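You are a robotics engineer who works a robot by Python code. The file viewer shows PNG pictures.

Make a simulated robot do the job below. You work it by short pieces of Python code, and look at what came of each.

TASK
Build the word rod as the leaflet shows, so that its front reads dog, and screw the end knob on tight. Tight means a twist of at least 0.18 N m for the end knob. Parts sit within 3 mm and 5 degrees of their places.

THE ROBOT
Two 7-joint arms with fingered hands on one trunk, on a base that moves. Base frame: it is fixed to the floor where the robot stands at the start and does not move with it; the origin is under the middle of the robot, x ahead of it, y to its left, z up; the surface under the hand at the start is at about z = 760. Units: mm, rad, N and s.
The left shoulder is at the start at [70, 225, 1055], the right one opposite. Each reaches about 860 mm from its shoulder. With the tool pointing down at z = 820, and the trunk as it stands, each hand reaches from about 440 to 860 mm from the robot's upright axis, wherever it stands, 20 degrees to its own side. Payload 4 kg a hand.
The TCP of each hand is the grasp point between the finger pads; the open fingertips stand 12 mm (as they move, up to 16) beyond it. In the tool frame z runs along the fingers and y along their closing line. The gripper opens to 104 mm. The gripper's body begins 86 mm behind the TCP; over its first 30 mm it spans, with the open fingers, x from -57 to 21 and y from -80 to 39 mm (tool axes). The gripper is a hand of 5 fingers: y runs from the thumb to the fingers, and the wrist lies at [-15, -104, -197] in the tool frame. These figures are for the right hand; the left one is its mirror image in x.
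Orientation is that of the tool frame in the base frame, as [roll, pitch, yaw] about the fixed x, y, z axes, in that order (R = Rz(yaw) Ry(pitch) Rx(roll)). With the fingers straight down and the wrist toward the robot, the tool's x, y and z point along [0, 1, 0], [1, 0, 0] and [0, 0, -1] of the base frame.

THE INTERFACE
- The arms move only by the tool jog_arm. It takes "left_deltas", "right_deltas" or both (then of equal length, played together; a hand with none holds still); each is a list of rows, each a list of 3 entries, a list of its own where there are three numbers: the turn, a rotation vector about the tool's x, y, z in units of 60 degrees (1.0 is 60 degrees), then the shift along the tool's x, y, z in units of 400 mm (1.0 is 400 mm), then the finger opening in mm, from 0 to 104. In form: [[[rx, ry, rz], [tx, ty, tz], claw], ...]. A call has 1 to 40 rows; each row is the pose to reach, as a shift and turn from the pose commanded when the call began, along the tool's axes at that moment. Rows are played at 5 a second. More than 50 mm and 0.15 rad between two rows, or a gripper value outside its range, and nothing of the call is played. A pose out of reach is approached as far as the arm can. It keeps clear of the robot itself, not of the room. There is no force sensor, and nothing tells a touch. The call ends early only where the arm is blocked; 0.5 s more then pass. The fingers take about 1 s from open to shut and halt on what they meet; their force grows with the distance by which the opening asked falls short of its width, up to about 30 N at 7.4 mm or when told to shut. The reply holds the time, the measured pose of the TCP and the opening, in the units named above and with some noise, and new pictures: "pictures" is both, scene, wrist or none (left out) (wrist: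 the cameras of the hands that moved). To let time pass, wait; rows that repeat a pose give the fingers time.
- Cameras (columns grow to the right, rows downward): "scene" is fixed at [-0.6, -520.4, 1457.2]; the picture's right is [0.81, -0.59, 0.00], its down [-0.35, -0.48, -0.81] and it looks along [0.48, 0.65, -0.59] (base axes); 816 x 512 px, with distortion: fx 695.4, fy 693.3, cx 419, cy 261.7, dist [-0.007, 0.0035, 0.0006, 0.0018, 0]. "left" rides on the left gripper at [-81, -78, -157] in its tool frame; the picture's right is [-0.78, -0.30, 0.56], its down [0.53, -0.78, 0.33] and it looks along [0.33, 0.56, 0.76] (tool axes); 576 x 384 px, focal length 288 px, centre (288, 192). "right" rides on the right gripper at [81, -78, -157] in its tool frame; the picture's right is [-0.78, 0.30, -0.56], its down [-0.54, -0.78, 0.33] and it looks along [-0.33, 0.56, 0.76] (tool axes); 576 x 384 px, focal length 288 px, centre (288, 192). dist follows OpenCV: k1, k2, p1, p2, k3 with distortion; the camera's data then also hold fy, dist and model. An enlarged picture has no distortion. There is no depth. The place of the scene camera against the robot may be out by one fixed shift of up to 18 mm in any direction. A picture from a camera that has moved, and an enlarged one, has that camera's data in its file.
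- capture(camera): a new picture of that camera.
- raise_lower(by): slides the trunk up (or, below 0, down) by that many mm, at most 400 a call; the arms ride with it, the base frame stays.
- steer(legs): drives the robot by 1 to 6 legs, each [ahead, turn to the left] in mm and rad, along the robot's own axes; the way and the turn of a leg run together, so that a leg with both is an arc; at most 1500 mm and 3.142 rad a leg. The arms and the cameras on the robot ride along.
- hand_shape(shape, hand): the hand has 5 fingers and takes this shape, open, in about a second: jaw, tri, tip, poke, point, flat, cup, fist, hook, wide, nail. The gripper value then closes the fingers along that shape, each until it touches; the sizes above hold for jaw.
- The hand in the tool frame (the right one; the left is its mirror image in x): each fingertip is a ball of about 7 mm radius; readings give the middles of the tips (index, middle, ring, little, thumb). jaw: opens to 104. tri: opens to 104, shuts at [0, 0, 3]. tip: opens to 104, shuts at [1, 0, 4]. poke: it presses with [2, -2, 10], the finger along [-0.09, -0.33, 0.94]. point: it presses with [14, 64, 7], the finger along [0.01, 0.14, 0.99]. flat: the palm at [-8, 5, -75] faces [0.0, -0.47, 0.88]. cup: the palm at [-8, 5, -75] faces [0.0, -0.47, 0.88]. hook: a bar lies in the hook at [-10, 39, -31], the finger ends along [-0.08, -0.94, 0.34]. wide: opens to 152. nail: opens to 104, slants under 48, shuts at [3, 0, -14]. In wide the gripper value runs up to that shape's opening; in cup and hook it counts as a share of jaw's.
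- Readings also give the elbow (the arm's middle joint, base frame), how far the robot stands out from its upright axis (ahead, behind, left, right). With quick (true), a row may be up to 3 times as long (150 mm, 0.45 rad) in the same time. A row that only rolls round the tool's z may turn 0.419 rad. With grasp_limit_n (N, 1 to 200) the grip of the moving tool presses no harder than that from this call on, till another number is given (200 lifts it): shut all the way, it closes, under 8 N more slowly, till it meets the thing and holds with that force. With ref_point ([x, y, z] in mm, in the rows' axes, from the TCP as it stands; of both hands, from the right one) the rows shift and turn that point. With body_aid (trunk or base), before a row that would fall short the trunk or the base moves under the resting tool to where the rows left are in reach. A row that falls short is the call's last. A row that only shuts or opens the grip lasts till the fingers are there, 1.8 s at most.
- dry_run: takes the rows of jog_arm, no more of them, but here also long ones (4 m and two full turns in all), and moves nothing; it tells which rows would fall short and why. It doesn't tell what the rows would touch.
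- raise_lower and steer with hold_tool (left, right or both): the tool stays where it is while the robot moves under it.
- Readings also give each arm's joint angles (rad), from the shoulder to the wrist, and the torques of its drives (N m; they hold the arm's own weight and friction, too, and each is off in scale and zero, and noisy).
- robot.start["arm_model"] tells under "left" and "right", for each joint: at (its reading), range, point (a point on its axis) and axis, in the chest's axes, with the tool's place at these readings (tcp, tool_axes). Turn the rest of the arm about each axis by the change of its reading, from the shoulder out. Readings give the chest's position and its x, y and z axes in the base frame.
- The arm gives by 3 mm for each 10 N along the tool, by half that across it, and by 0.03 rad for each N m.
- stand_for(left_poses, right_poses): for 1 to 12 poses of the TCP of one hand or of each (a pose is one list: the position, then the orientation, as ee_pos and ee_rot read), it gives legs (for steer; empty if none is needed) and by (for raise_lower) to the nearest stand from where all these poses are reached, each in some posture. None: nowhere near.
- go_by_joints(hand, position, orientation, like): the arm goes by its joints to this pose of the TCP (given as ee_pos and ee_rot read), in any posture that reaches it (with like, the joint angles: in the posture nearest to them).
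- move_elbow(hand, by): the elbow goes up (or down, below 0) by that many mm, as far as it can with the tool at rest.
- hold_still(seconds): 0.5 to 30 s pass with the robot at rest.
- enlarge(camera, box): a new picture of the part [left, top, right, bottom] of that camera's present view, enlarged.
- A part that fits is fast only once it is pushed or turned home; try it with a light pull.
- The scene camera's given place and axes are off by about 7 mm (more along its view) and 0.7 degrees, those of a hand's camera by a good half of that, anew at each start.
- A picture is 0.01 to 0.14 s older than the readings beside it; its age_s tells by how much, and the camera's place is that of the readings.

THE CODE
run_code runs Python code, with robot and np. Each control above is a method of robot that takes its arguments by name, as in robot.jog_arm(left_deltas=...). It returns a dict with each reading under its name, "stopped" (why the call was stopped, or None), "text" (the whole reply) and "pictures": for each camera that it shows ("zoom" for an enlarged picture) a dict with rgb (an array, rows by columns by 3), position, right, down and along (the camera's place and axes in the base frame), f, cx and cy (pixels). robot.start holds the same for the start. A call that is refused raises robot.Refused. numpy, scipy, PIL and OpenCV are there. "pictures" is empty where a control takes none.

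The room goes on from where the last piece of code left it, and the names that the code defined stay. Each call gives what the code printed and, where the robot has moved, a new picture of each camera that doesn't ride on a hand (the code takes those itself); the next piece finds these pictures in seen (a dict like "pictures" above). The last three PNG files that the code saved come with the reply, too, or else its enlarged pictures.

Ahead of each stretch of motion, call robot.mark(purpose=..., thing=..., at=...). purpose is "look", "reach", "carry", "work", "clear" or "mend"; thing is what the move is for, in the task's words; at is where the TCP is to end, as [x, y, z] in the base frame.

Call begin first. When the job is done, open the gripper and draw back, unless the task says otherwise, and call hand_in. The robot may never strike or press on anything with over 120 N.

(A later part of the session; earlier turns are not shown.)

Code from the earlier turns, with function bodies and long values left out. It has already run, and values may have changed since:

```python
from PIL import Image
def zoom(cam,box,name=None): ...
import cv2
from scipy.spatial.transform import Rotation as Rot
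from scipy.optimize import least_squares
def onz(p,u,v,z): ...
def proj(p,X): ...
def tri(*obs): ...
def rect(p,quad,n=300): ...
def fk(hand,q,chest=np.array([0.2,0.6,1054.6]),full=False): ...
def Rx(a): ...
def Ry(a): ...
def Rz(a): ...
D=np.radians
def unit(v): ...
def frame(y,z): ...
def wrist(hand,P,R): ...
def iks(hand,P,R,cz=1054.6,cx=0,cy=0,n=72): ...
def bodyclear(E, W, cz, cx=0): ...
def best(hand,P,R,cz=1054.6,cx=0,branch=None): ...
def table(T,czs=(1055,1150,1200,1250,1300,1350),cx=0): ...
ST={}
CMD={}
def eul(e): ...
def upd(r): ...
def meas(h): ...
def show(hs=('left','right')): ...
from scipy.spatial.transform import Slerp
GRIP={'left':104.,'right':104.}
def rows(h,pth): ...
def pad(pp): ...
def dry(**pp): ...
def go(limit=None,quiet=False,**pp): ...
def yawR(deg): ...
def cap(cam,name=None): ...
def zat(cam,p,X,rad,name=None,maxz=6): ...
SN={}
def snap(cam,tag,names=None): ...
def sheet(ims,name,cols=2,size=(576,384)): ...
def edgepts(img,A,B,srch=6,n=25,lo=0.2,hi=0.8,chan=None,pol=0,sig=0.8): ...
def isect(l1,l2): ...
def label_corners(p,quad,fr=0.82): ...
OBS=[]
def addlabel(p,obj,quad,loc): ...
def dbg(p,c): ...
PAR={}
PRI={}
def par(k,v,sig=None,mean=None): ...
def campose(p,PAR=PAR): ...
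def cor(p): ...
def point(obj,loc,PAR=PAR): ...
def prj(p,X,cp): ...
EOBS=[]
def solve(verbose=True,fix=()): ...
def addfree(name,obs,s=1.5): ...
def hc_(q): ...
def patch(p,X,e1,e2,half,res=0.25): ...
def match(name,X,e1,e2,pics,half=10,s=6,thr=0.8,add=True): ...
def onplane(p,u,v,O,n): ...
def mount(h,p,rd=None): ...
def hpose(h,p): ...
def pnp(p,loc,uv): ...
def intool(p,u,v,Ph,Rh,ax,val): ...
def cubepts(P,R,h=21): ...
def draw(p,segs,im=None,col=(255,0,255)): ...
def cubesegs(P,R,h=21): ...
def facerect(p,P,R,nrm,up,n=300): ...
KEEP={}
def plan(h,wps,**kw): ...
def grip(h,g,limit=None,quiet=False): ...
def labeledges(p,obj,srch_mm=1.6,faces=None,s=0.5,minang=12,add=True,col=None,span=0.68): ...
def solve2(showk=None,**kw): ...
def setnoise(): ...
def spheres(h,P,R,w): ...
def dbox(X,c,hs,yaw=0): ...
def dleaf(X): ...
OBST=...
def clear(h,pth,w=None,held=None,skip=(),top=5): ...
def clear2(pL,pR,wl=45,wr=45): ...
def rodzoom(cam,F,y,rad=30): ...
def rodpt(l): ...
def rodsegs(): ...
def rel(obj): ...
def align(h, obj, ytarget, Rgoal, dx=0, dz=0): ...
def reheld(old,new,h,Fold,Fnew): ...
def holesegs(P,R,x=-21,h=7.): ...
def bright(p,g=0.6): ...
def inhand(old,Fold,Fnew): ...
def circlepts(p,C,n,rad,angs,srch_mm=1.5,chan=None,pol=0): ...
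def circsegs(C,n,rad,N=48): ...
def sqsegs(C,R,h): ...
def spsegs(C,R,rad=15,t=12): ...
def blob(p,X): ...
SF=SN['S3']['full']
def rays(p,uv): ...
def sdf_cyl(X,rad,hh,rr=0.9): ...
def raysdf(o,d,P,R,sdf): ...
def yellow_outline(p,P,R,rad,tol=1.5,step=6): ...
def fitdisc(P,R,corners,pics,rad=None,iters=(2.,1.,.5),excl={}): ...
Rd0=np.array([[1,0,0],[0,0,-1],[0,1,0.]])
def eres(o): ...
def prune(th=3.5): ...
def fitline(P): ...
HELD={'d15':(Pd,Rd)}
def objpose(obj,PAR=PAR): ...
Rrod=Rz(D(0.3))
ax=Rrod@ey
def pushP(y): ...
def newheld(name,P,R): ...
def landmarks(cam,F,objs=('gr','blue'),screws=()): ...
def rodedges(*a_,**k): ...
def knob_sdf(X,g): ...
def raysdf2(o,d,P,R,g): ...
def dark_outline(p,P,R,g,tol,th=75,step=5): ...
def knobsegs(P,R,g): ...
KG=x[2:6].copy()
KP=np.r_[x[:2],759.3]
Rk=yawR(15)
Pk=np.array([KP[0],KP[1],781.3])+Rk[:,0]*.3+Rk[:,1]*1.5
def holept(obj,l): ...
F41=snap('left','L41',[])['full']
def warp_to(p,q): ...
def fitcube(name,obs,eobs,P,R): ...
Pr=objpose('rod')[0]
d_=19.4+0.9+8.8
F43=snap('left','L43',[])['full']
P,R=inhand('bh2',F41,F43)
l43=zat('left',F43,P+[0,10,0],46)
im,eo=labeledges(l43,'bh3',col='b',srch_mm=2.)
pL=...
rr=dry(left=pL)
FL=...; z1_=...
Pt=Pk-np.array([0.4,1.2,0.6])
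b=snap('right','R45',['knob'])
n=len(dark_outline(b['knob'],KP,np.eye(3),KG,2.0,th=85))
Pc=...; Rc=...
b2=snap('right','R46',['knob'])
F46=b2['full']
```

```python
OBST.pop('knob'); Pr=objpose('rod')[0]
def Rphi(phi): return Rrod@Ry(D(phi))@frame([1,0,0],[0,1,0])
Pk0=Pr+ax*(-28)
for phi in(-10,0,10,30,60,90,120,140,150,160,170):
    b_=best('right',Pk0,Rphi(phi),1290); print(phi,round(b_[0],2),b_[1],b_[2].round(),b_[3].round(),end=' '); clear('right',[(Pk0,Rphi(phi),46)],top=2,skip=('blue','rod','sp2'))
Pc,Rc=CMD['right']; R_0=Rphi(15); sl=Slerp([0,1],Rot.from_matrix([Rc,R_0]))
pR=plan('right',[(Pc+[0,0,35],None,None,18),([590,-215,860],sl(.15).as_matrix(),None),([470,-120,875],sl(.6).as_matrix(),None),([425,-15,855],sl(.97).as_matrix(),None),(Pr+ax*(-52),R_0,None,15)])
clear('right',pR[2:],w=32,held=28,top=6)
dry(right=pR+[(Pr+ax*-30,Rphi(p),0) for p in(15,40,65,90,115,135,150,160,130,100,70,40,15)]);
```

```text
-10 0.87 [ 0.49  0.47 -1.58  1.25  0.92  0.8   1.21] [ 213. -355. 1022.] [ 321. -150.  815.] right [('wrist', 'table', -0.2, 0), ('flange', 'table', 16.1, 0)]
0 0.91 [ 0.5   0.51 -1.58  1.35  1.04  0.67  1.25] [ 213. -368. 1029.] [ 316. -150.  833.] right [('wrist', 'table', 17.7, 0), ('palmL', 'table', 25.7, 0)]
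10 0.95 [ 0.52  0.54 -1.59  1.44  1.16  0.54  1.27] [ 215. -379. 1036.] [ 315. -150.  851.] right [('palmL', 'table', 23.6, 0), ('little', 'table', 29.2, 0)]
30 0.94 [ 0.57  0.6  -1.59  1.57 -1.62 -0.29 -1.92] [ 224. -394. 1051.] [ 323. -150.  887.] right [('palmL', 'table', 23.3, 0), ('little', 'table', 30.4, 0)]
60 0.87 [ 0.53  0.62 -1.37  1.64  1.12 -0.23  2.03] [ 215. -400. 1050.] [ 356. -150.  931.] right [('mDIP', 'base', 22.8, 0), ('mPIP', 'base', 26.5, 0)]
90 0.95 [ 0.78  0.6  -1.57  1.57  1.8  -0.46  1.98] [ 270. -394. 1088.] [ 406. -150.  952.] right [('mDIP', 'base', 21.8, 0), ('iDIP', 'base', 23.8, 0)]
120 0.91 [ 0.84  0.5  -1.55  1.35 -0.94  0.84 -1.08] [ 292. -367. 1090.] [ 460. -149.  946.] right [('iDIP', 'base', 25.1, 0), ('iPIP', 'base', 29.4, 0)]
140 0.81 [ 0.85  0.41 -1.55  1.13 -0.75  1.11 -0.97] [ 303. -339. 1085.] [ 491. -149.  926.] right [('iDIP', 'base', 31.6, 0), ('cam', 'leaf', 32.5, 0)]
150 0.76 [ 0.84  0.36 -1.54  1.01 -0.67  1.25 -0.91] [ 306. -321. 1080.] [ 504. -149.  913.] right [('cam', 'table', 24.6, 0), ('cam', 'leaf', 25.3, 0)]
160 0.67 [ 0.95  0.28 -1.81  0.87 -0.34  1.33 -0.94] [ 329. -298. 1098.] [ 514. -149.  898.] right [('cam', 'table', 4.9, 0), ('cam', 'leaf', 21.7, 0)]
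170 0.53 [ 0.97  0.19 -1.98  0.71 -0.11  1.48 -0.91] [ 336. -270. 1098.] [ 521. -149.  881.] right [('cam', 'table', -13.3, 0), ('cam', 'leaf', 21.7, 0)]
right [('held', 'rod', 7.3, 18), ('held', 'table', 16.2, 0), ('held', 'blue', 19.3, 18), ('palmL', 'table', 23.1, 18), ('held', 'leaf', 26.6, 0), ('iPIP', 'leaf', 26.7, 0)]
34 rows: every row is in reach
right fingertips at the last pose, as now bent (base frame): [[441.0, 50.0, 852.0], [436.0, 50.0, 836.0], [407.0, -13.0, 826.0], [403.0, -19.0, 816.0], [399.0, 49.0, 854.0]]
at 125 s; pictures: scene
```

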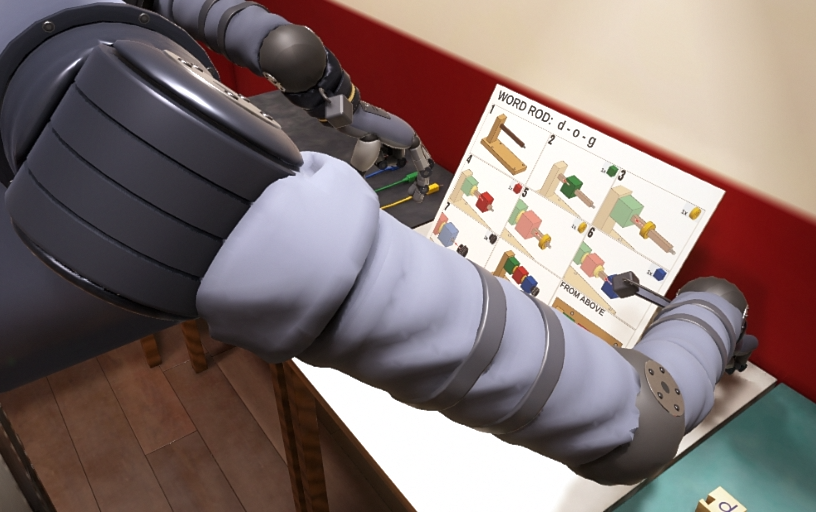

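```python
robot.mark(purpose='carry',thing='end knob',at=(Pr+ax*-34).round().tolist())
r=go(right=pR)
F47=snap('right','R47',[])['full']; mount('right',F47); FL=snap('left','L47',[])['full']
HELD['k0']=(KP,np.eye(3)); P,R=inhand('k0',F46,F47); print(Rrod.T@(P-Pr),R[:,2])
C=P+R[:,2]*12
r47=zat('right',F47,C,26); l47=zat('left',FL,C+ax*8,28); s47=zat('scene',SF,C+ax*8,30)
sheet([draw(bright(p),knobsegs(P,R,KG)) for p in(r47,l47,s47)]+[F47],'a.png',2,(768,512))
```

```text
["right joints allow a turn about the tool's z of: [0.175, -1.396]"]
right [421.1  22.7 848.8] w 24.9  err [ 1.28 -1.03  0.94] [-0.15  0.17 -0.01] deg 
  q [-0.09  0.28 -0.52  1.49  2.02 -0.46 -0.13] elb [59.1, -308.3, 970.7] 
  tq [8.46, 1.4, 1.58, 10.9, 0.28, -0.21, 0.01]
t 129.4 chest [1.2, 0.5, 1290.0]
[  0.48 -30.25  -0.19] [ 0.01 -1.    0.  ]
at 129 s; pictures: scene, a.png
```

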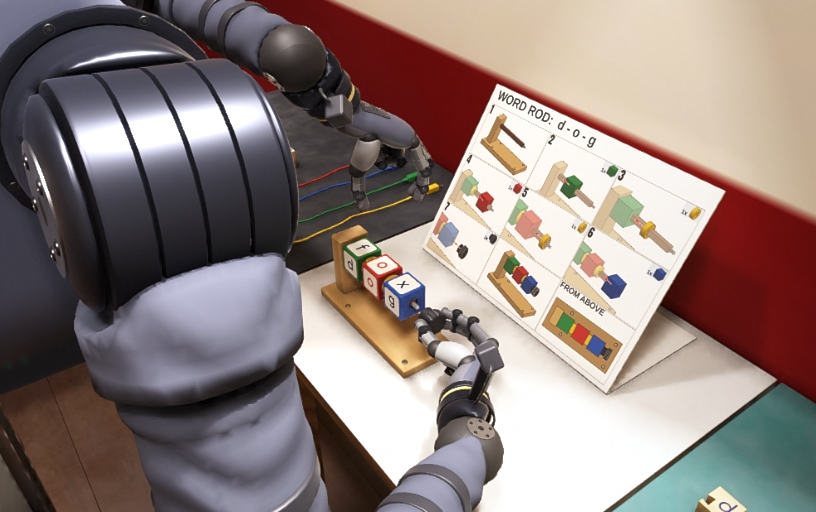

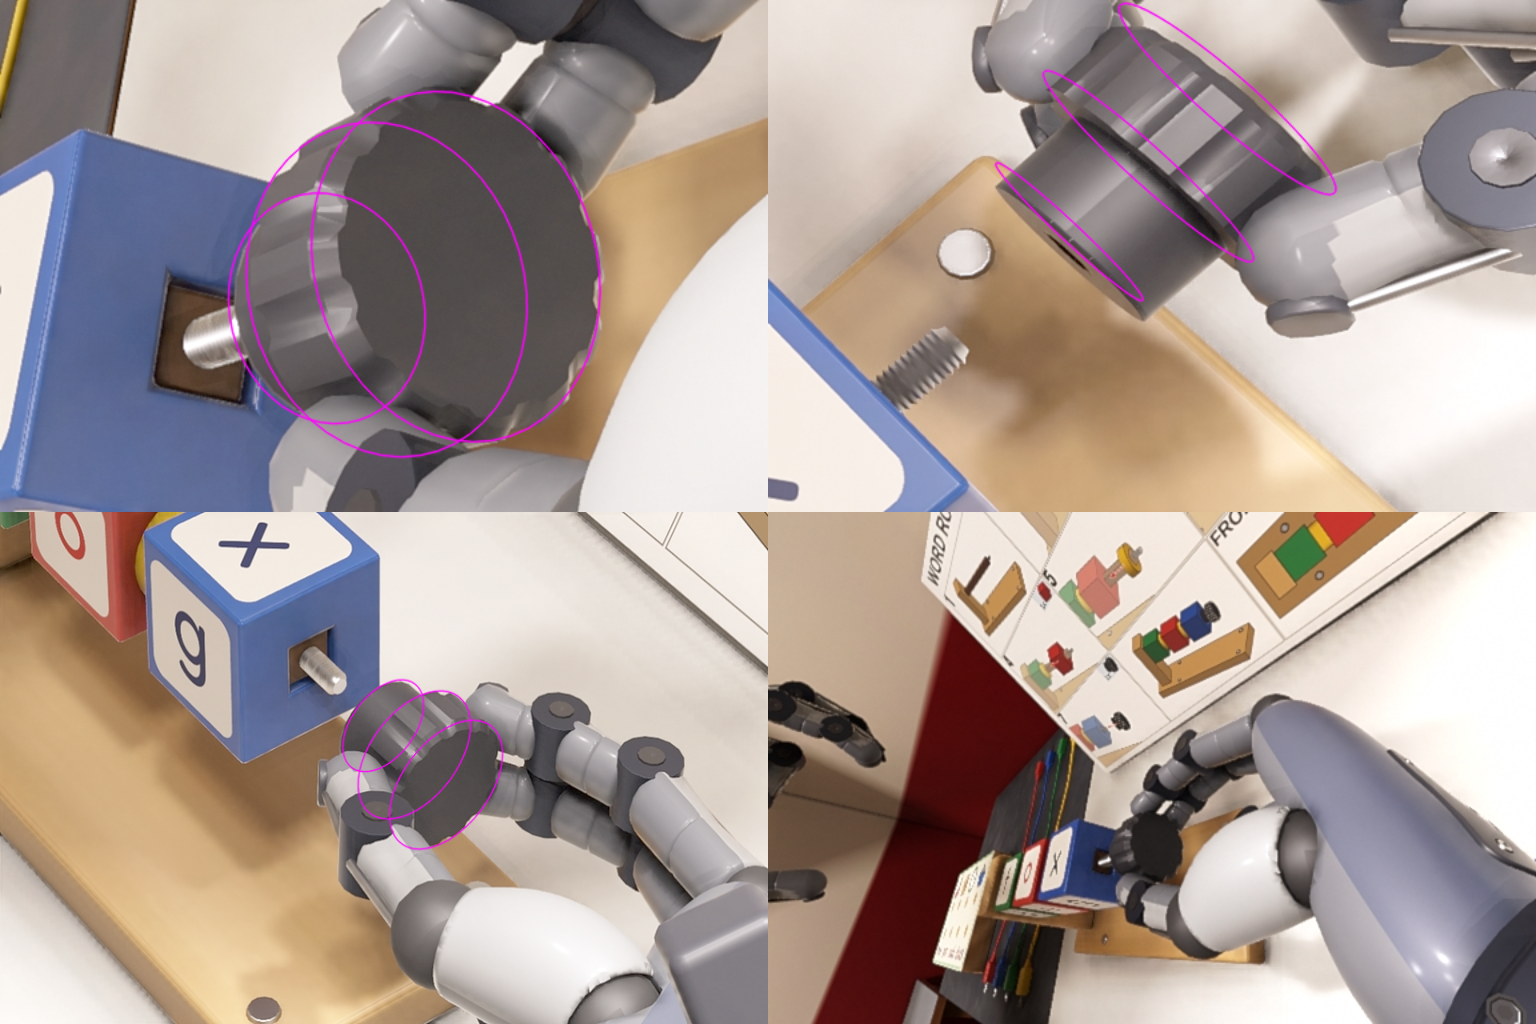

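```python
for o in(109.8,111.3,114.7): print(o,PAR['n_left_%s'%o]*[1,1,1,1e3,1e3,1e3])
drop=lambda o:o[0]['cam']=='left' and o[0]['t'] in(109.8,111.3,114.7)
OBS[:]=[o for o in OBS if not drop(o)]; EOBS[:]=[o for o in EOBS if not drop(o)]
for k in('bh','bh2','bh3','n_left_109.8','n_left_111.3','n_left_114.7'): PAR.pop(k); PRI.pop(k,None)
def studedges(p,y0=-10.5,y1=-3,rad=2.85,s=1.0):
    # centre line of the stud from its two outlines
    return
v=[]
for cam,F in(('right',F47),('left',FL),('scene',SF)):
    z=zat(cam,F,objpose('br')[0],36); v.append(labeledges(z,'br',srch_mm=2,minang=20,s=.6)[0]); KEEP['b47'+cam]=z
landmarks('left',FL,('rr2',)); landmarks('right',F47,('rr2',))
OBS.append((l47,'s2',('free',),np.array([147.,190.]),1.5))
setnoise(); SD=solve2(['br','rod','Ls']); prune(); Pr,Rr_=objpose('rod'); print(rel('br')[0])
Ls=PAR['Ls'][0]
ssegs=lambda: circsegs(Pr-ax*Ls,ax,1.75,16)+circsegs(Pr-ax*(Ls-1.3),ax,2.9,24)+circsegs(Pr,ax,2.9,24)
zs=[zat('right',F47,Pr-ax*7,10),zat('left',FL,Pr-ax*14,12),zat('scene',SF,Pr-ax*10,12)]
sheet(v+[draw(z,ssegs()) for z in zs],'a.png',3)
```

```text
109.8 [-0.19  0.61 -0.19 -1.52 -0.37 -0.49]
111.3 [-0.51  1.06 -0.84 -0.92 -0.51  0.68]
114.7 [ 0.13 -0.1  -0.64  0.64  1.03  1.7 ]
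cost 101.1 n 1113
rod [420.22  75.58 847.41   0.13   0.67   0.41] +- [0.32 0.27 0.35 0.06 0.28 0.06]
Ls [12.7] +- [0.22]
br [420.28  95.04 846.93  -0.08  -0.05 -89.57] +- [0.33 0.26 0.38 0.2  0.15 0.13]
pruned 0
[ 0.2  19.47 -0.52]
at 129 s; pictures: a.png
```

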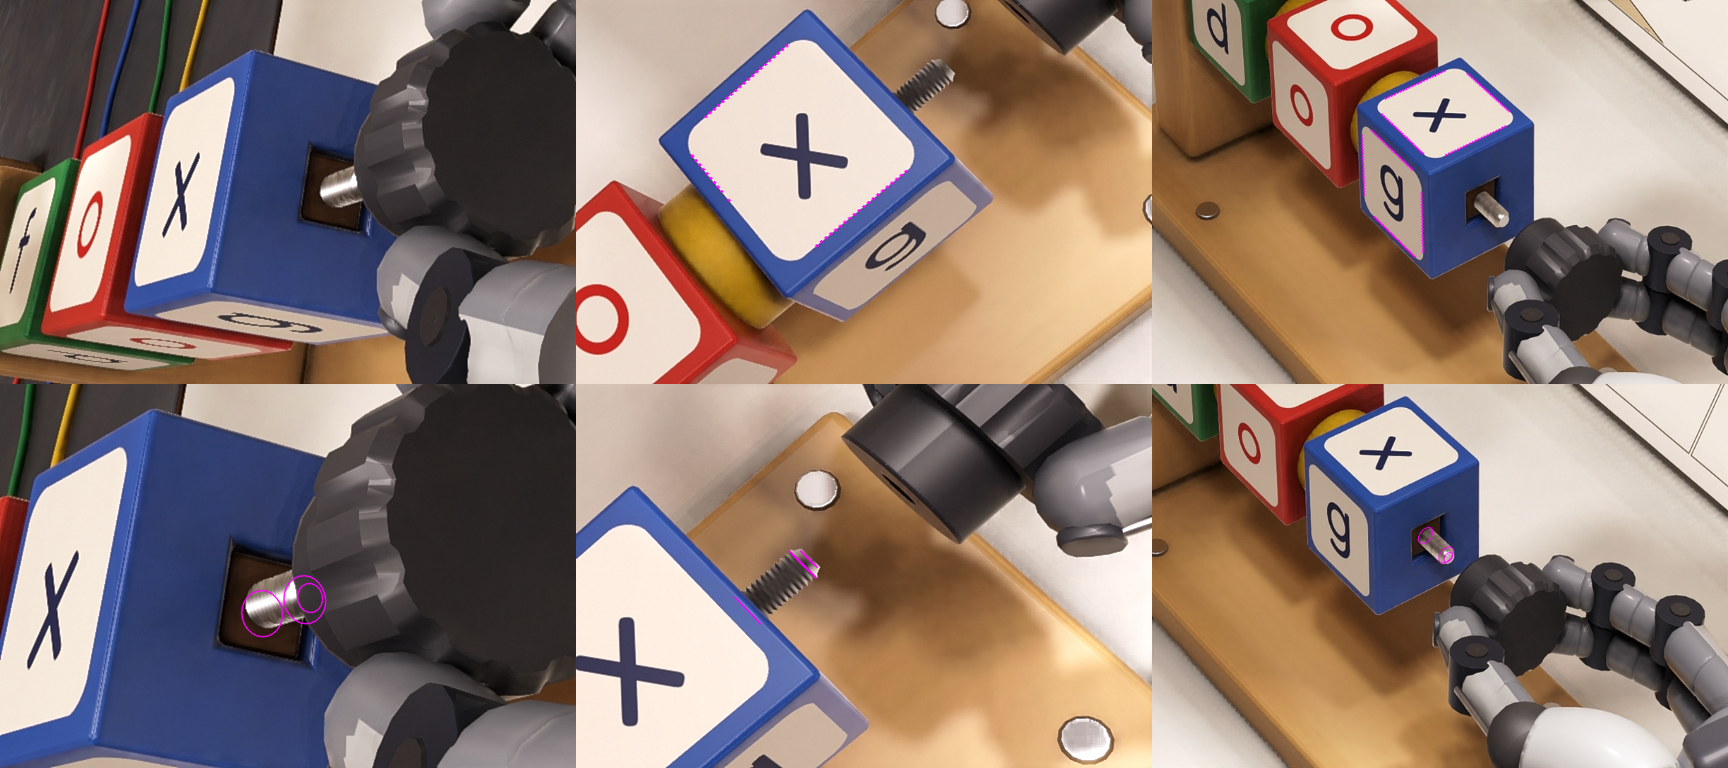

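```python
z=KEEP['b47right']; im,new=labeledges(z,'br',srch_mm=2.5,minang=10,s=1.); print(len(new))
for l,uv in[((1,1,1),(308,143)),((1,-1,1),(298,221))]: OBS.append((z,'br',holept('br',l),np.array(uv,float),1.5))
setnoise(); SD=solve2(['rod']); prune(); Pr,Rr_=objpose('rod')
def fitknob(P,R,pics,g=None,ths=(75,)*3,tols=(2.,1.,.6),freeg=False,verbose=True):
    g=KG.copy() if g is None else g; x=np.r_[P,0,0,g]
    Rn=lambda x:Rot.from_rotvec([x[3],0,x[4]]).as_matrix()@R
    for tol in tols:
        sil=[(p,dark_outline(p,x[:3],Rn(x),x[5:],tol,th=t,step=4)) for p,t in zip(pics,ths)]; rs_=[rays(p,q) for p,q in sil if len(q)]
        def res(x): return np.concatenate([raysdf2(o,d,x[:3],Rn(x),x[5:])/.3 for o,d in rs_]+[(x[5:]-g)/(.5 if freeg else .02)])
        s=least_squares(res,x,loss='cauchy',x_scale=[1,1,1,.03,.03,1,1,1,1],jac='3-point'); x=s.x
    ims=[]
    for p,q in sil:
        im=draw(bright(p),knobsegs(x[:3],Rn(x),x[5:]))
        for u in q: cv2.circle(im,tuple(np.int32(u)),1,(0,200,255),-1)
        ims.append(im)
    n=Rrod.T@Rn(x)[:,2]
    if verbose: print('knob',Rrod.T@(x[:3]-Pr),'tilt x,z',np.degrees([n[0],n[2]]),'g',x[5:],'rms',np.sqrt(np.mean(s.fun**2)).round(2),[len(q) for p,q in sil])
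    return x[:3],Rn(x),x[5:],ims
Pq,Rq,gq,ims=fitknob(P,R,[r47,l47,s47],ths=(85,85,85),freeg=True)
sheet(ims+[draw(zs[0],ssegs())],'a.png',2,(768,512))
```

```text
4
cost 104.6 n 1131
rod [420.24  75.58 847.46   0.14   0.66   0.4 ] +- [0.3  0.27 0.32 0.06 0.28 0.06]
pruned 0
knob [ -1.23 -30.72   1.06] tilt x,z [-0.37  0.62] g [16.74 11.99 11.45 13.02] rms 0.9 [100, 87, 58]
at 129 s; pictures: a.png
```

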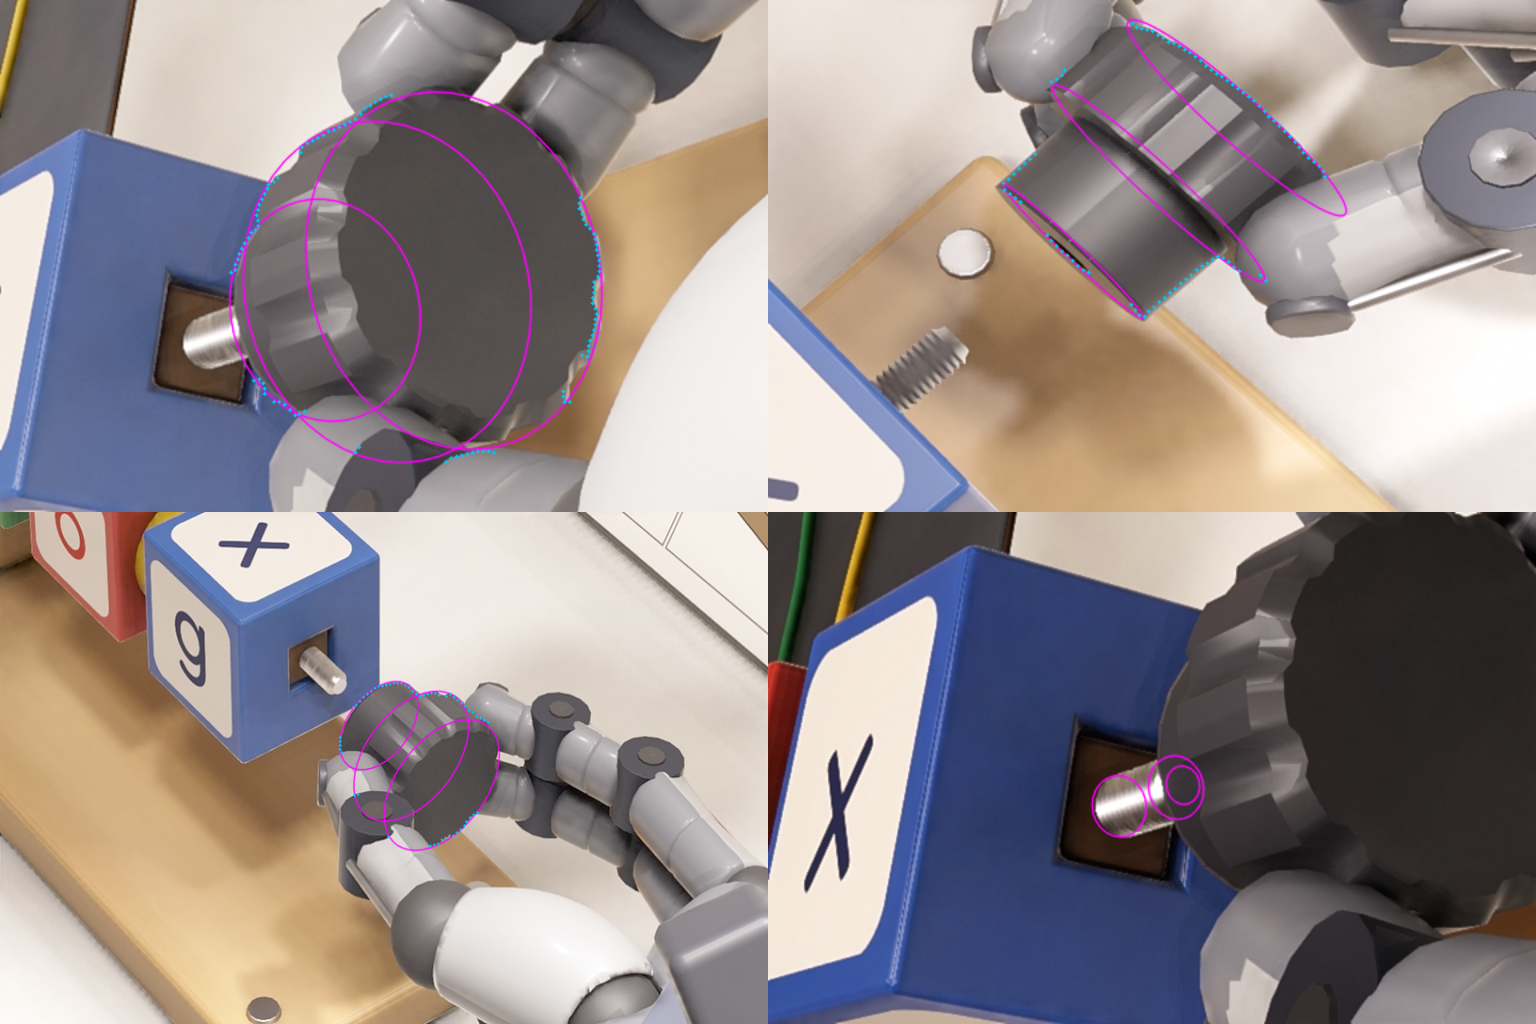

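```python
KG=np.array([16.75,12,11.5,13.2])
def kalign(P,R,y,frac=1.):
    rv=np.cross(R[:,2],-ax)*frac; dR=Rot.from_rotvec(rv).as_matrix(); Pc,Rc=CMD['right']
    return Pr+ax*y+dR@(Pc-P),dR@Rc
HELD['k47']=(Pq,Rq)
P1,R1=kalign(Pq,Rq,-22,.7); P2,R2=kalign(Pq,Rq,-14.6,.7)
r=go(right=plan('right',[(P1,R1,None,5),(P2,R2,None,4)],smooth=2))
def knoblook(tag,P,R,pin=True,tols=(1.5,1.,.6),use=('right','left','scene')):
    F=snap('right','R'+tag,[])['full']; FL_=snap('left','L'+tag,[])['full']; mount('right',F)
    if pin:
        labeledges(zat('right',F,objpose('br')[0],36),'br',srch_mm=2.5,minang=10,s=1.); labeledges(zat('left',FL_,objpose('br')[0],36),'br',srch_mm=2,minang=12,s=.6); landmarks('left',FL_,('rr2',))
        setnoise(); solve(verbose=False,fix=[k for k in PAR if k not in('n_right_%s'%F['t'],'n_left_%s'%F['t'])]); prune()
    C=P+R[:,2]*12; pics={'right':zat('right',F,C,26),'left':zat('left',FL_,C+ax*6,26),'scene':zat('scene',SF,C+ax*6,30)}
    out=fitknob(P,R,[pics[k] for k in use],ths=(85,)*3,tols=tols); return out+(F,FL_,pics)
Pq,Rq,_,ims,F48,FL,pics=knoblook('48',Pr-ax*14.6,Rot.from_rotvec(np.cross(Rq[:,2],-ax)*.7).as_matrix()@Rq)
sheet(ims+[bright(zat('left',FL,Pr-ax*13,10))],'a.png',2,(768,512))
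```

```text
["right joints allow a turn about the tool's z of: [0.175, -1.396]"]
right [421.7  40.7 846.9] w 24.9  err [0.64 0.83 0.26] [-0.1  -0.06 -0.27] deg 
  q [-0.07  0.25 -0.54  1.47  2.03 -0.45 -0.17] elb [63.3, -298.1, 970.4] 
  tq [7.79, -0.45, 1.28, 10.61, 0.26, -0.27, 0.02]
t 130.9 chest [1.1, 0.5, 1289.9]
pruned 1
knob [ -0.32 -14.03  -0.66] tilt x,z [ 0.92 -0.7 ] g [16.75 12.   11.51 13.2 ] rms 0.82 [64, 73, 34]
at 131 s; pictures: scene, a.png
```

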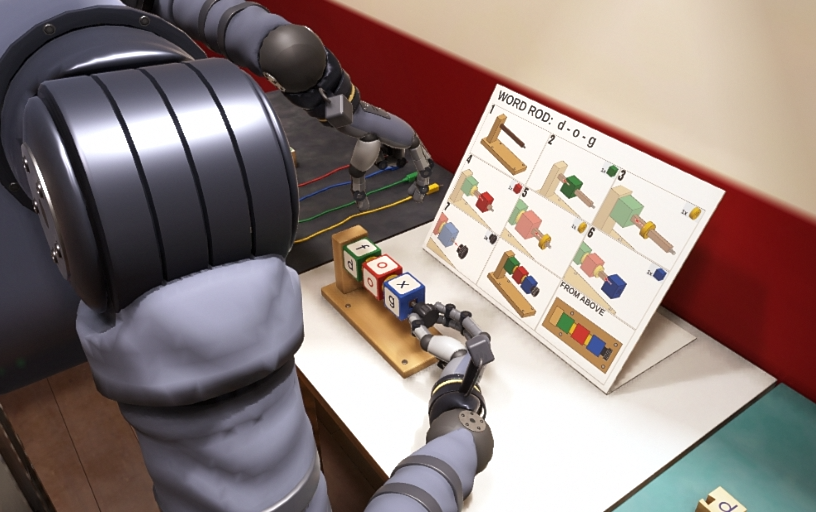

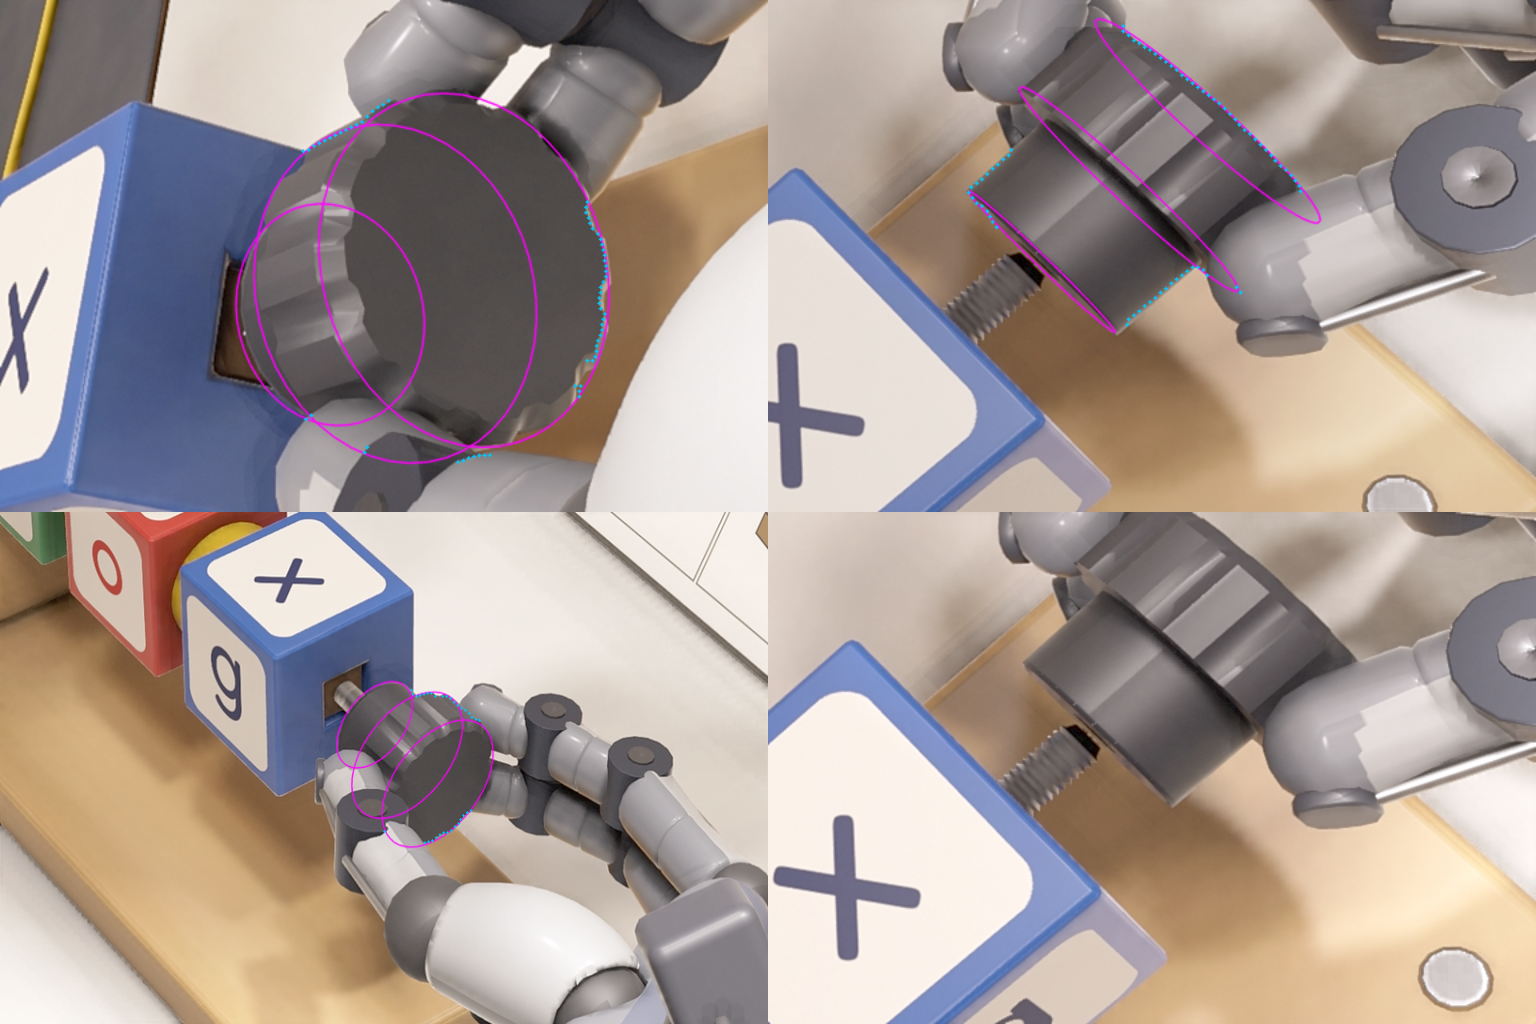

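```python
tq0=np.array(ST['right_joint torques'])
robot.mark(purpose='work',thing='end knob',at=(Pr+ax*-24).round().tolist())
Pc,Rc=CMD['right']; Pn=Pc+np.array([0.3,0,0.55])
r=go(right=plan('right',[(Pn+ax*1.0,None,None,1),(Pn+ax*4.5,None,None,1.2)],smooth=1)); print(np.array(ST['right_joint torques'])-tq0)
Pq,Rq,_,ims,F49,FL,pics=knoblook('49',Pr-ax*10.5,Rq,tols=(2.,1.,.6))
sheet(ims+[bright(zat('left',FL,Pr-ax*10,10))],'a.png',2,(768,512))
```

```text
["right joints allow a turn about the tool's z of: [0.175, -1.396]"]
right [421.9  43.5 849.2] w 24.8  err [ 0.56 -0.87  2.01] [-0.1  -0.06 -0.27] deg 
  q [-0.07  0.25 -0.55  1.47  2.03 -0.43 -0.15] elb [63.1, -298.4, 968.2] 
  tq [8.46, -1.14, 1.8, 10.43, 0.34, -0.37, -0.01]
t 132.4 chest [1.2, 0.4, 1289.9]
[ 0.67 -0.69  0.52 -0.18  0.08 -0.1  -0.03]
pruned 1
knob [ -0.25 -10.07   1.58] tilt x,z [ 0.93 -0.76] g [16.75 12.   11.5  13.2 ] rms 0.85 [85, 81, 29]
at 132 s; pictures: scene, a.png
```

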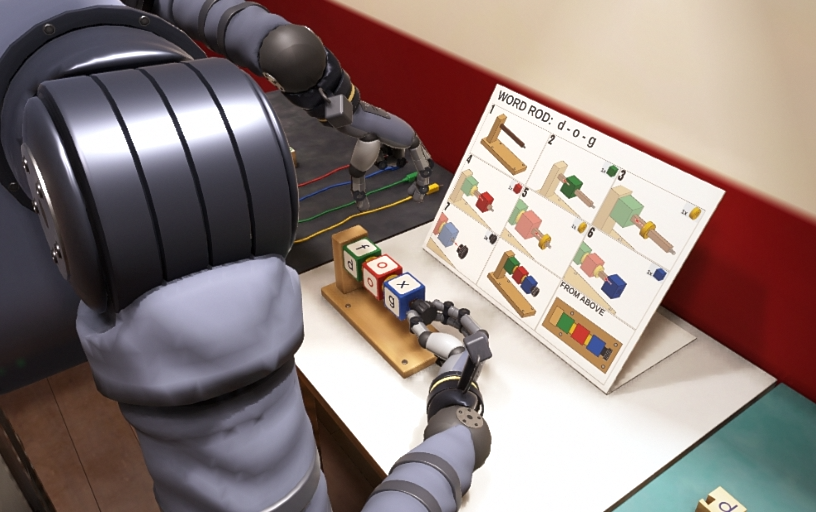

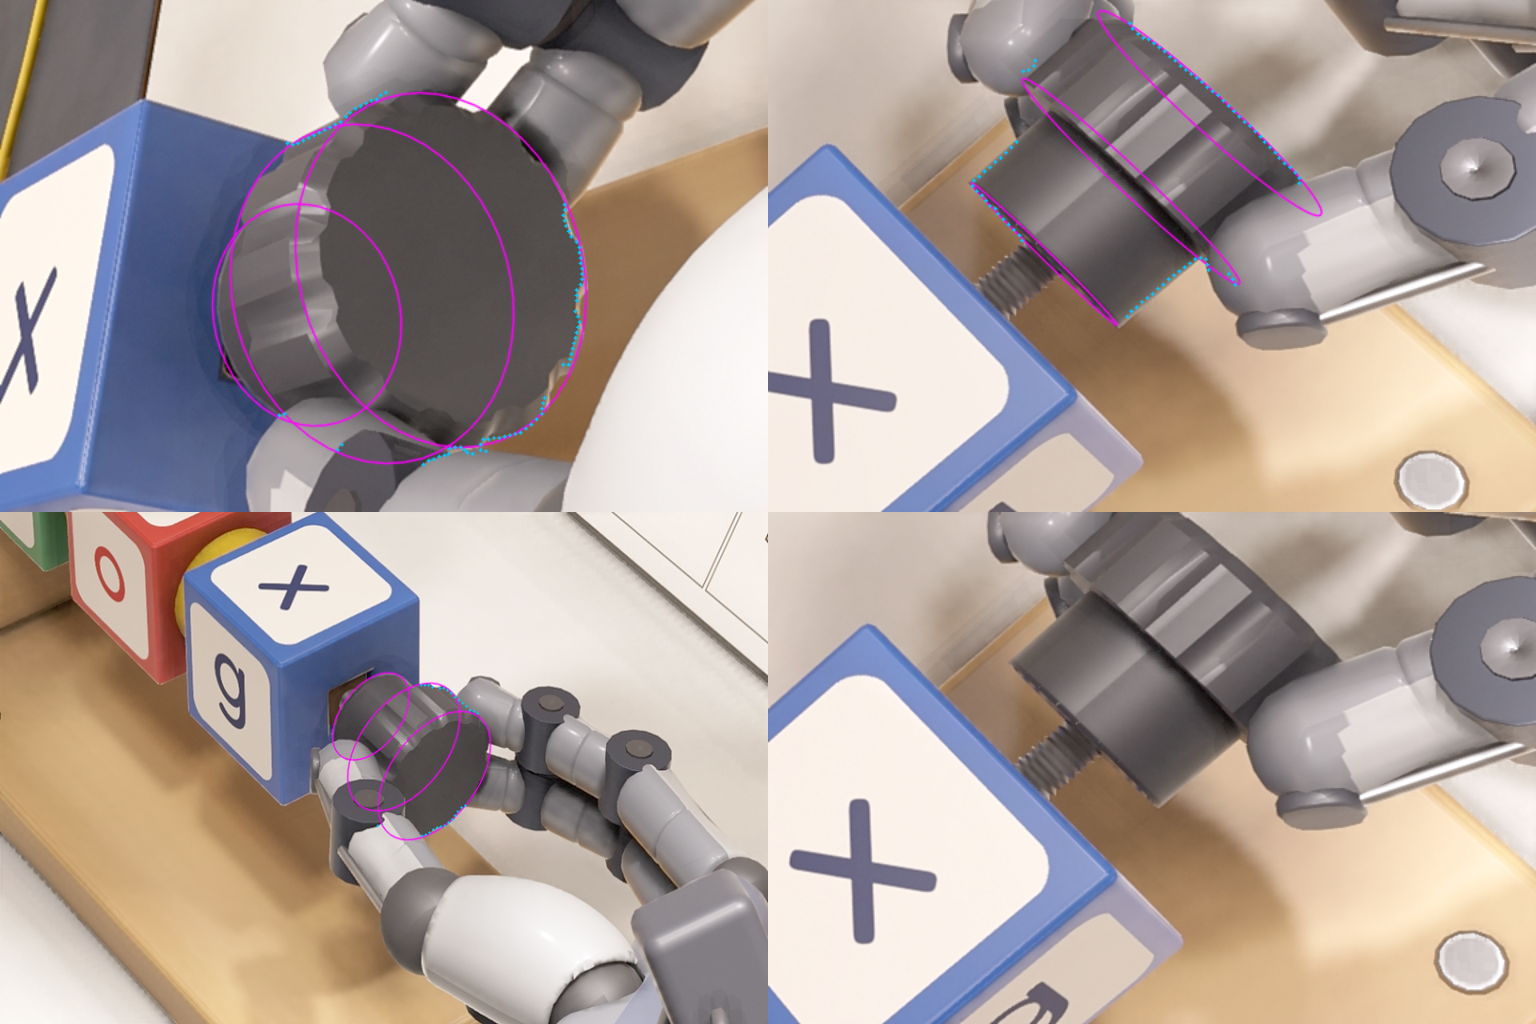

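```python
z=zoom('scene',[395,290,445,330]); z['cam']='scene'; z['t']=0; print(z['f'])
im=draw(bright(z),knobsegs(Pq,Rq,KG)); im2=draw(bright(z),knobsegs(Pr-ax*10.07,Rrod@Rd0,KG),None,(0,255,255))
sheet([im,im2,bright(z),bright(zat('right',F49,Pr-ax*6,10))],'a.png',2,(816,510))
for F in(F47,F48,F49): print(campose(F)[0],F['position'])
```

```text
8841.3
[ 370.86 -127.09  944.65] [ 368.5 -133.1  946.7]
[ 370.9  -111.68  942.26] [ 368.  -118.   944.6]
[ 370.96 -107.42  944.  ] [ 367.8 -113.5  946.5]
at 132 s; pictures: a.png
```

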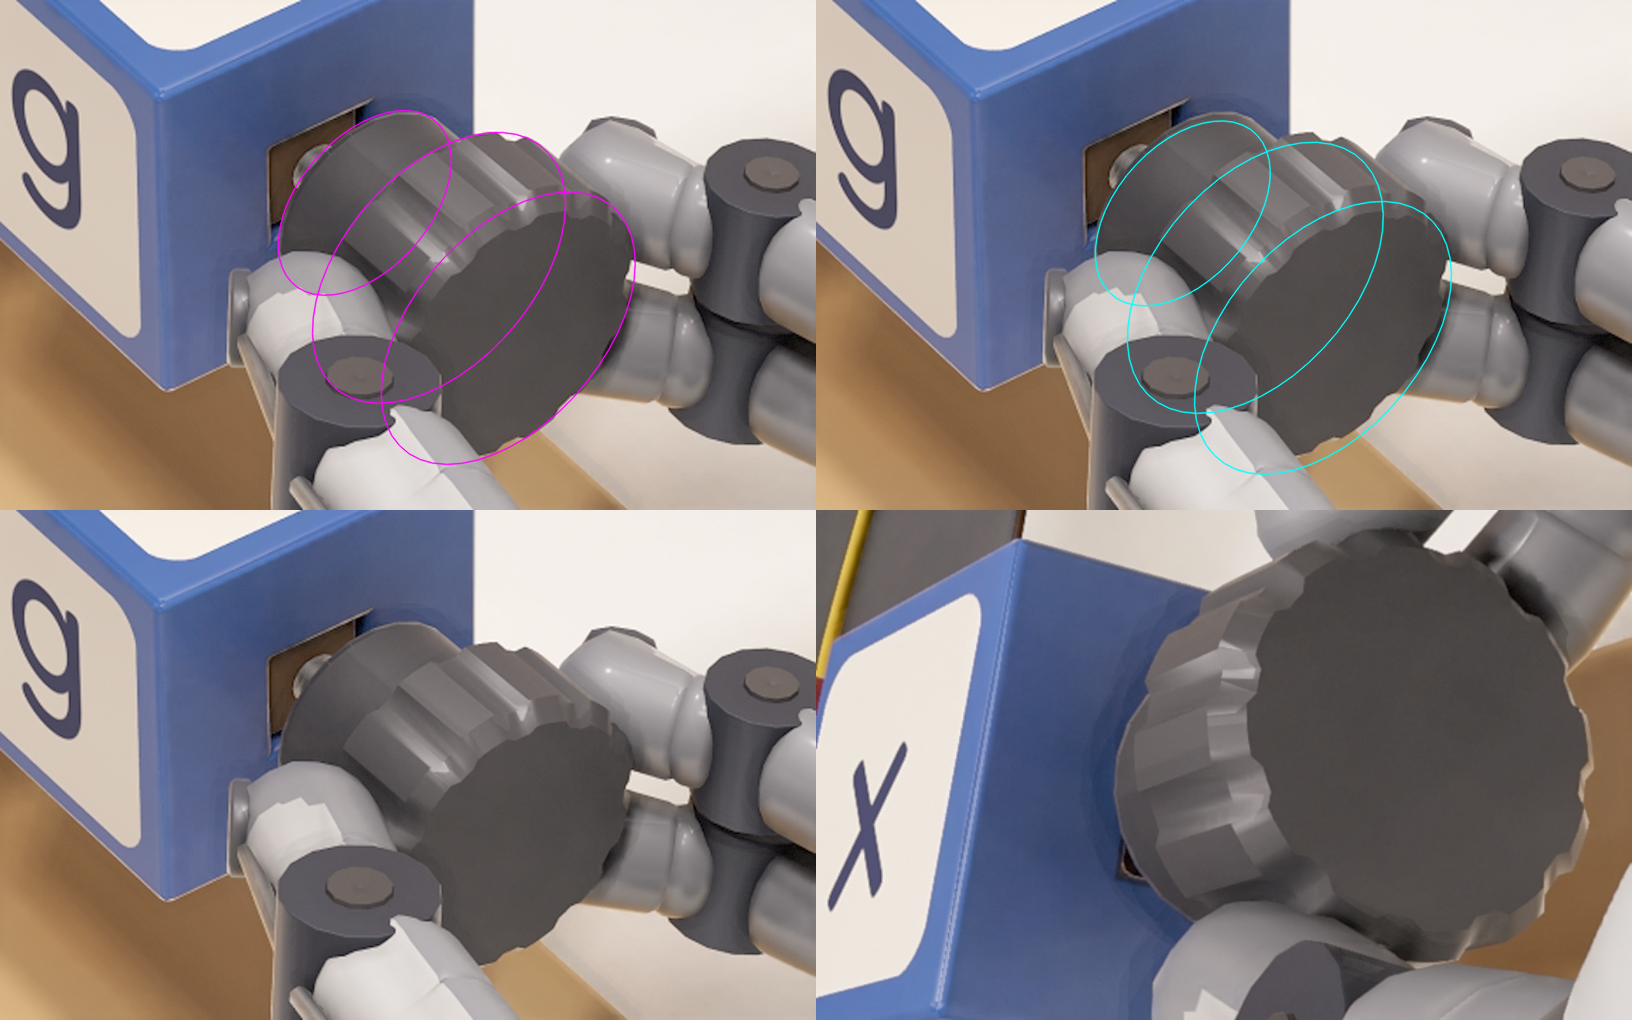

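```python
tq0=np.array(ST['right_joint torques'])
Pc,Rc=CMD['right']; Pn=Pc+np.array([0.2,0,-1.2])
r=go(right=plan('right',[(Pn+ax*.5,None,None,1),(Pn+ax*3.2,None,None,1.2)],smooth=1)); print(np.array(ST['right_joint torques'])-tq0)
Pq,Rq,_,ims,F50,FL,pics=knoblook('50',Pr-ax*8,Rq,tols=(2.5,1.,.6))
z=zoom('scene',[390,285,440,325]); z['cam']='scene'; z['t']=0
sheet(ims[:2]+[draw(bright(z),knobsegs(Pq,Rq,KG)),bright(zat('left',FL,Pr-ax*10,10))],'a.png',2,(768,512))
```

```text
["right joints allow a turn about the tool's z of: [0.175, -1.396]"]
right [421.5  47.2 846.5] w 24.4  err [-0.02 -0.37  0.51] [-0.07 -0.06 -0.27] deg 
  q [-0.07  0.24 -0.55  1.46  2.03 -0.44 -0.16] elb [64.9, -291.7, 967.3] 
  tq [8.02, -0.63, 1.36, 9.75, 0.15, -0.08, -0.01]
t 133.7 chest [1.0, 0.4, 1289.9]
[-0.44  0.51 -0.44 -0.68 -0.19  0.29  0.  ]
pruned 1
knob [ 0.22 -5.39 -1.  ] tilt x,z [-1.01 -0.52] g [17.44 12.   11.51 13.2 ] rms 3.06 [37, 72, 24]
at 134 s; pictures: scene, a.png
```

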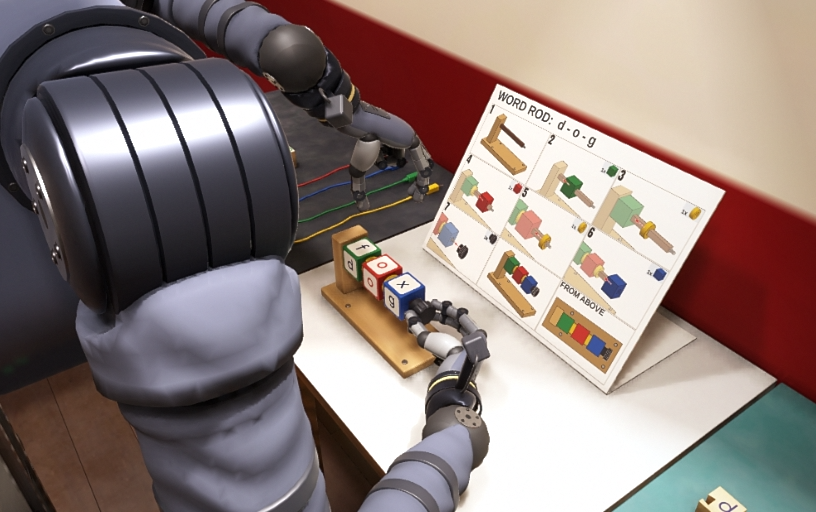

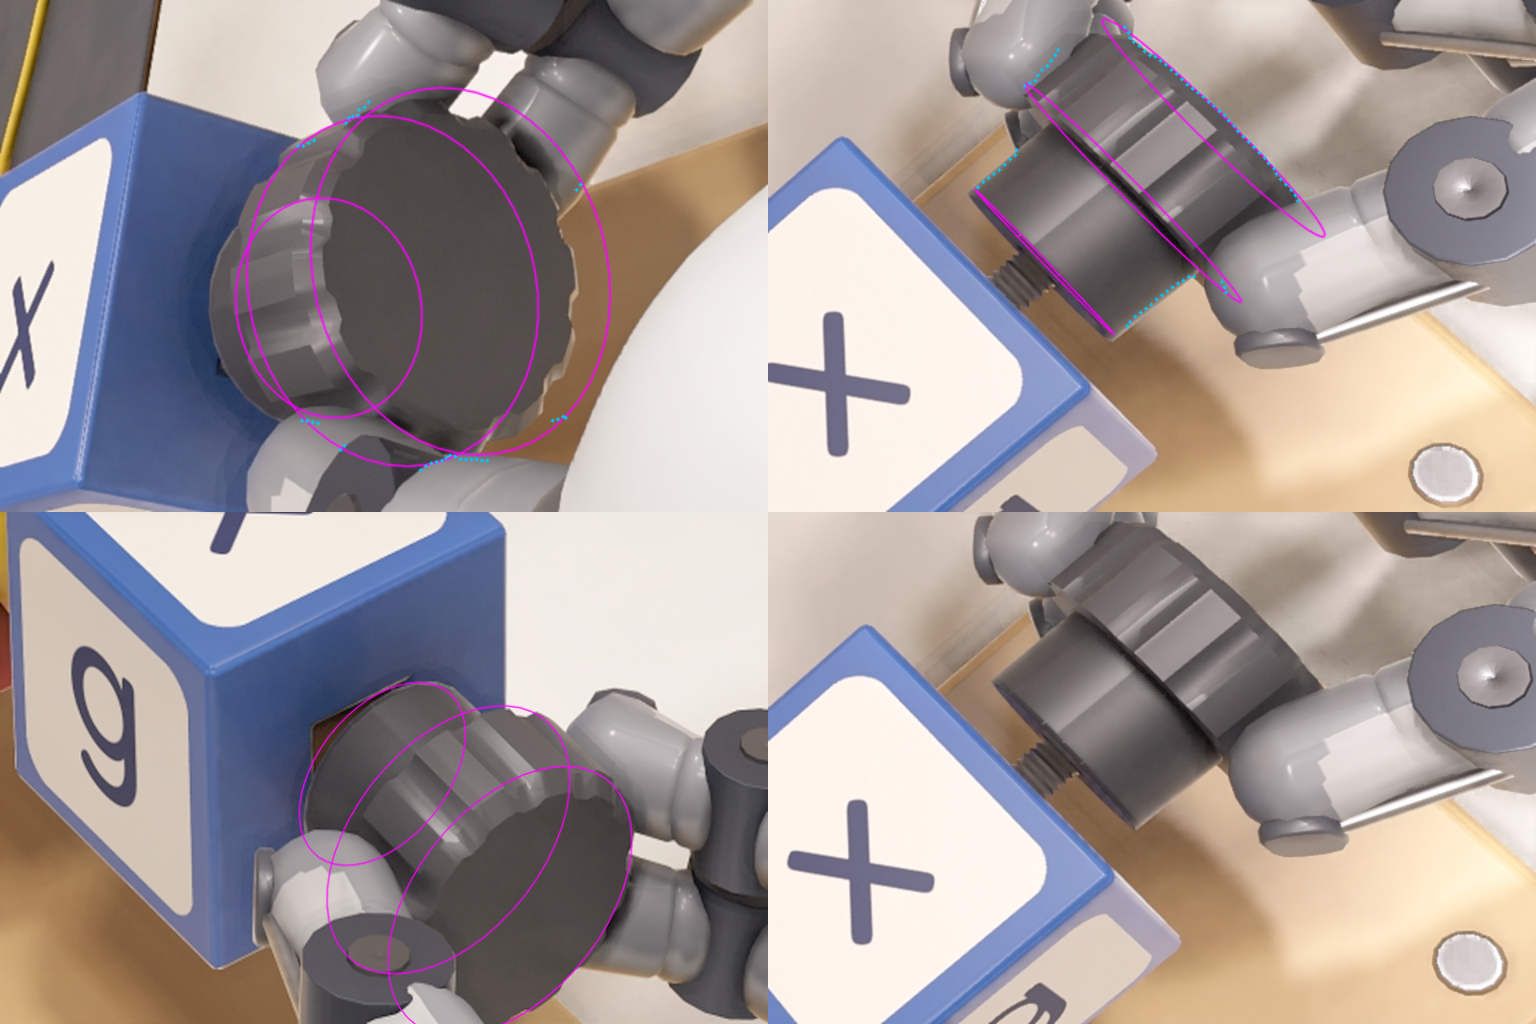

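```python
for t in(130.9,132.4,133.7): print(t,PAR['n_right_%s'%t]*[1,1,1,1e3,1e3,1e3],PAR['n_left_%s'%t]*[1,1,1,1e3,1e3,1e3])
FLref=SN['L47']['full']
def sideview(name=None):
    z=zat('left',FLref,Pr-ax*8,22)
    for k in('position','right','down','along','t'): z[k]=FLref[k]
    o,Rc=campose(z); v=o-Pr; v=unit(v-ax*(v@ax)); e2_=np.cross(v,-ax)
    ys=np.arange(14,-36,-.05); xs=np.arange(-24,24,.05)
    X=Pr+ys[None,:,None]*ax+xs[:,None,None]*e2_; uv=prj(z,X,(o,Rc))
    im=cv2.remap(bright(z)['rgb'],np.float32(uv[...,0]-.5),np.float32(uv[...,1]-.5),cv2.INTER_CUBIC)
    return im,ys,xs
def ruled(im,ys):
    im=im.copy()
    for y in range(14,-36,-1):
        i=int(round((14-y)/.05)); cv2.line(im,(i,0),(i,25 if y%5==0 else 12),(255,0,255),1)
        if y%5==0: cv2.putText(im,str(y),(i-12,45),0,.6,(255,0,255),2); cv2.line(im,(i,330),(i,360),(255,0,255),1)
    return im
im,ys,xs=sideview(); SV={'50':im}; Image.fromarray(ruled(im,ys)).save('a.png')
```

```text
130.9 [ 0.08  0.22  0.16 -0.56  0.61 -0.01] [ 0.3  -1.06 -0.56  2.88  1.64 -1.81]
132.4 [ 0.37 -0.06  0.17  0.24  1.03 -0.14] [ 0.32 -1.   -0.61  2.75  1.73 -1.8 ]
133.7 [-0.53  0.52  0.52 -1.56 -0.17  0.66] [-0.52 -0.33 -0.62  0.6  -0.95 -0.62]
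at 134 s; pictures: a.png
```

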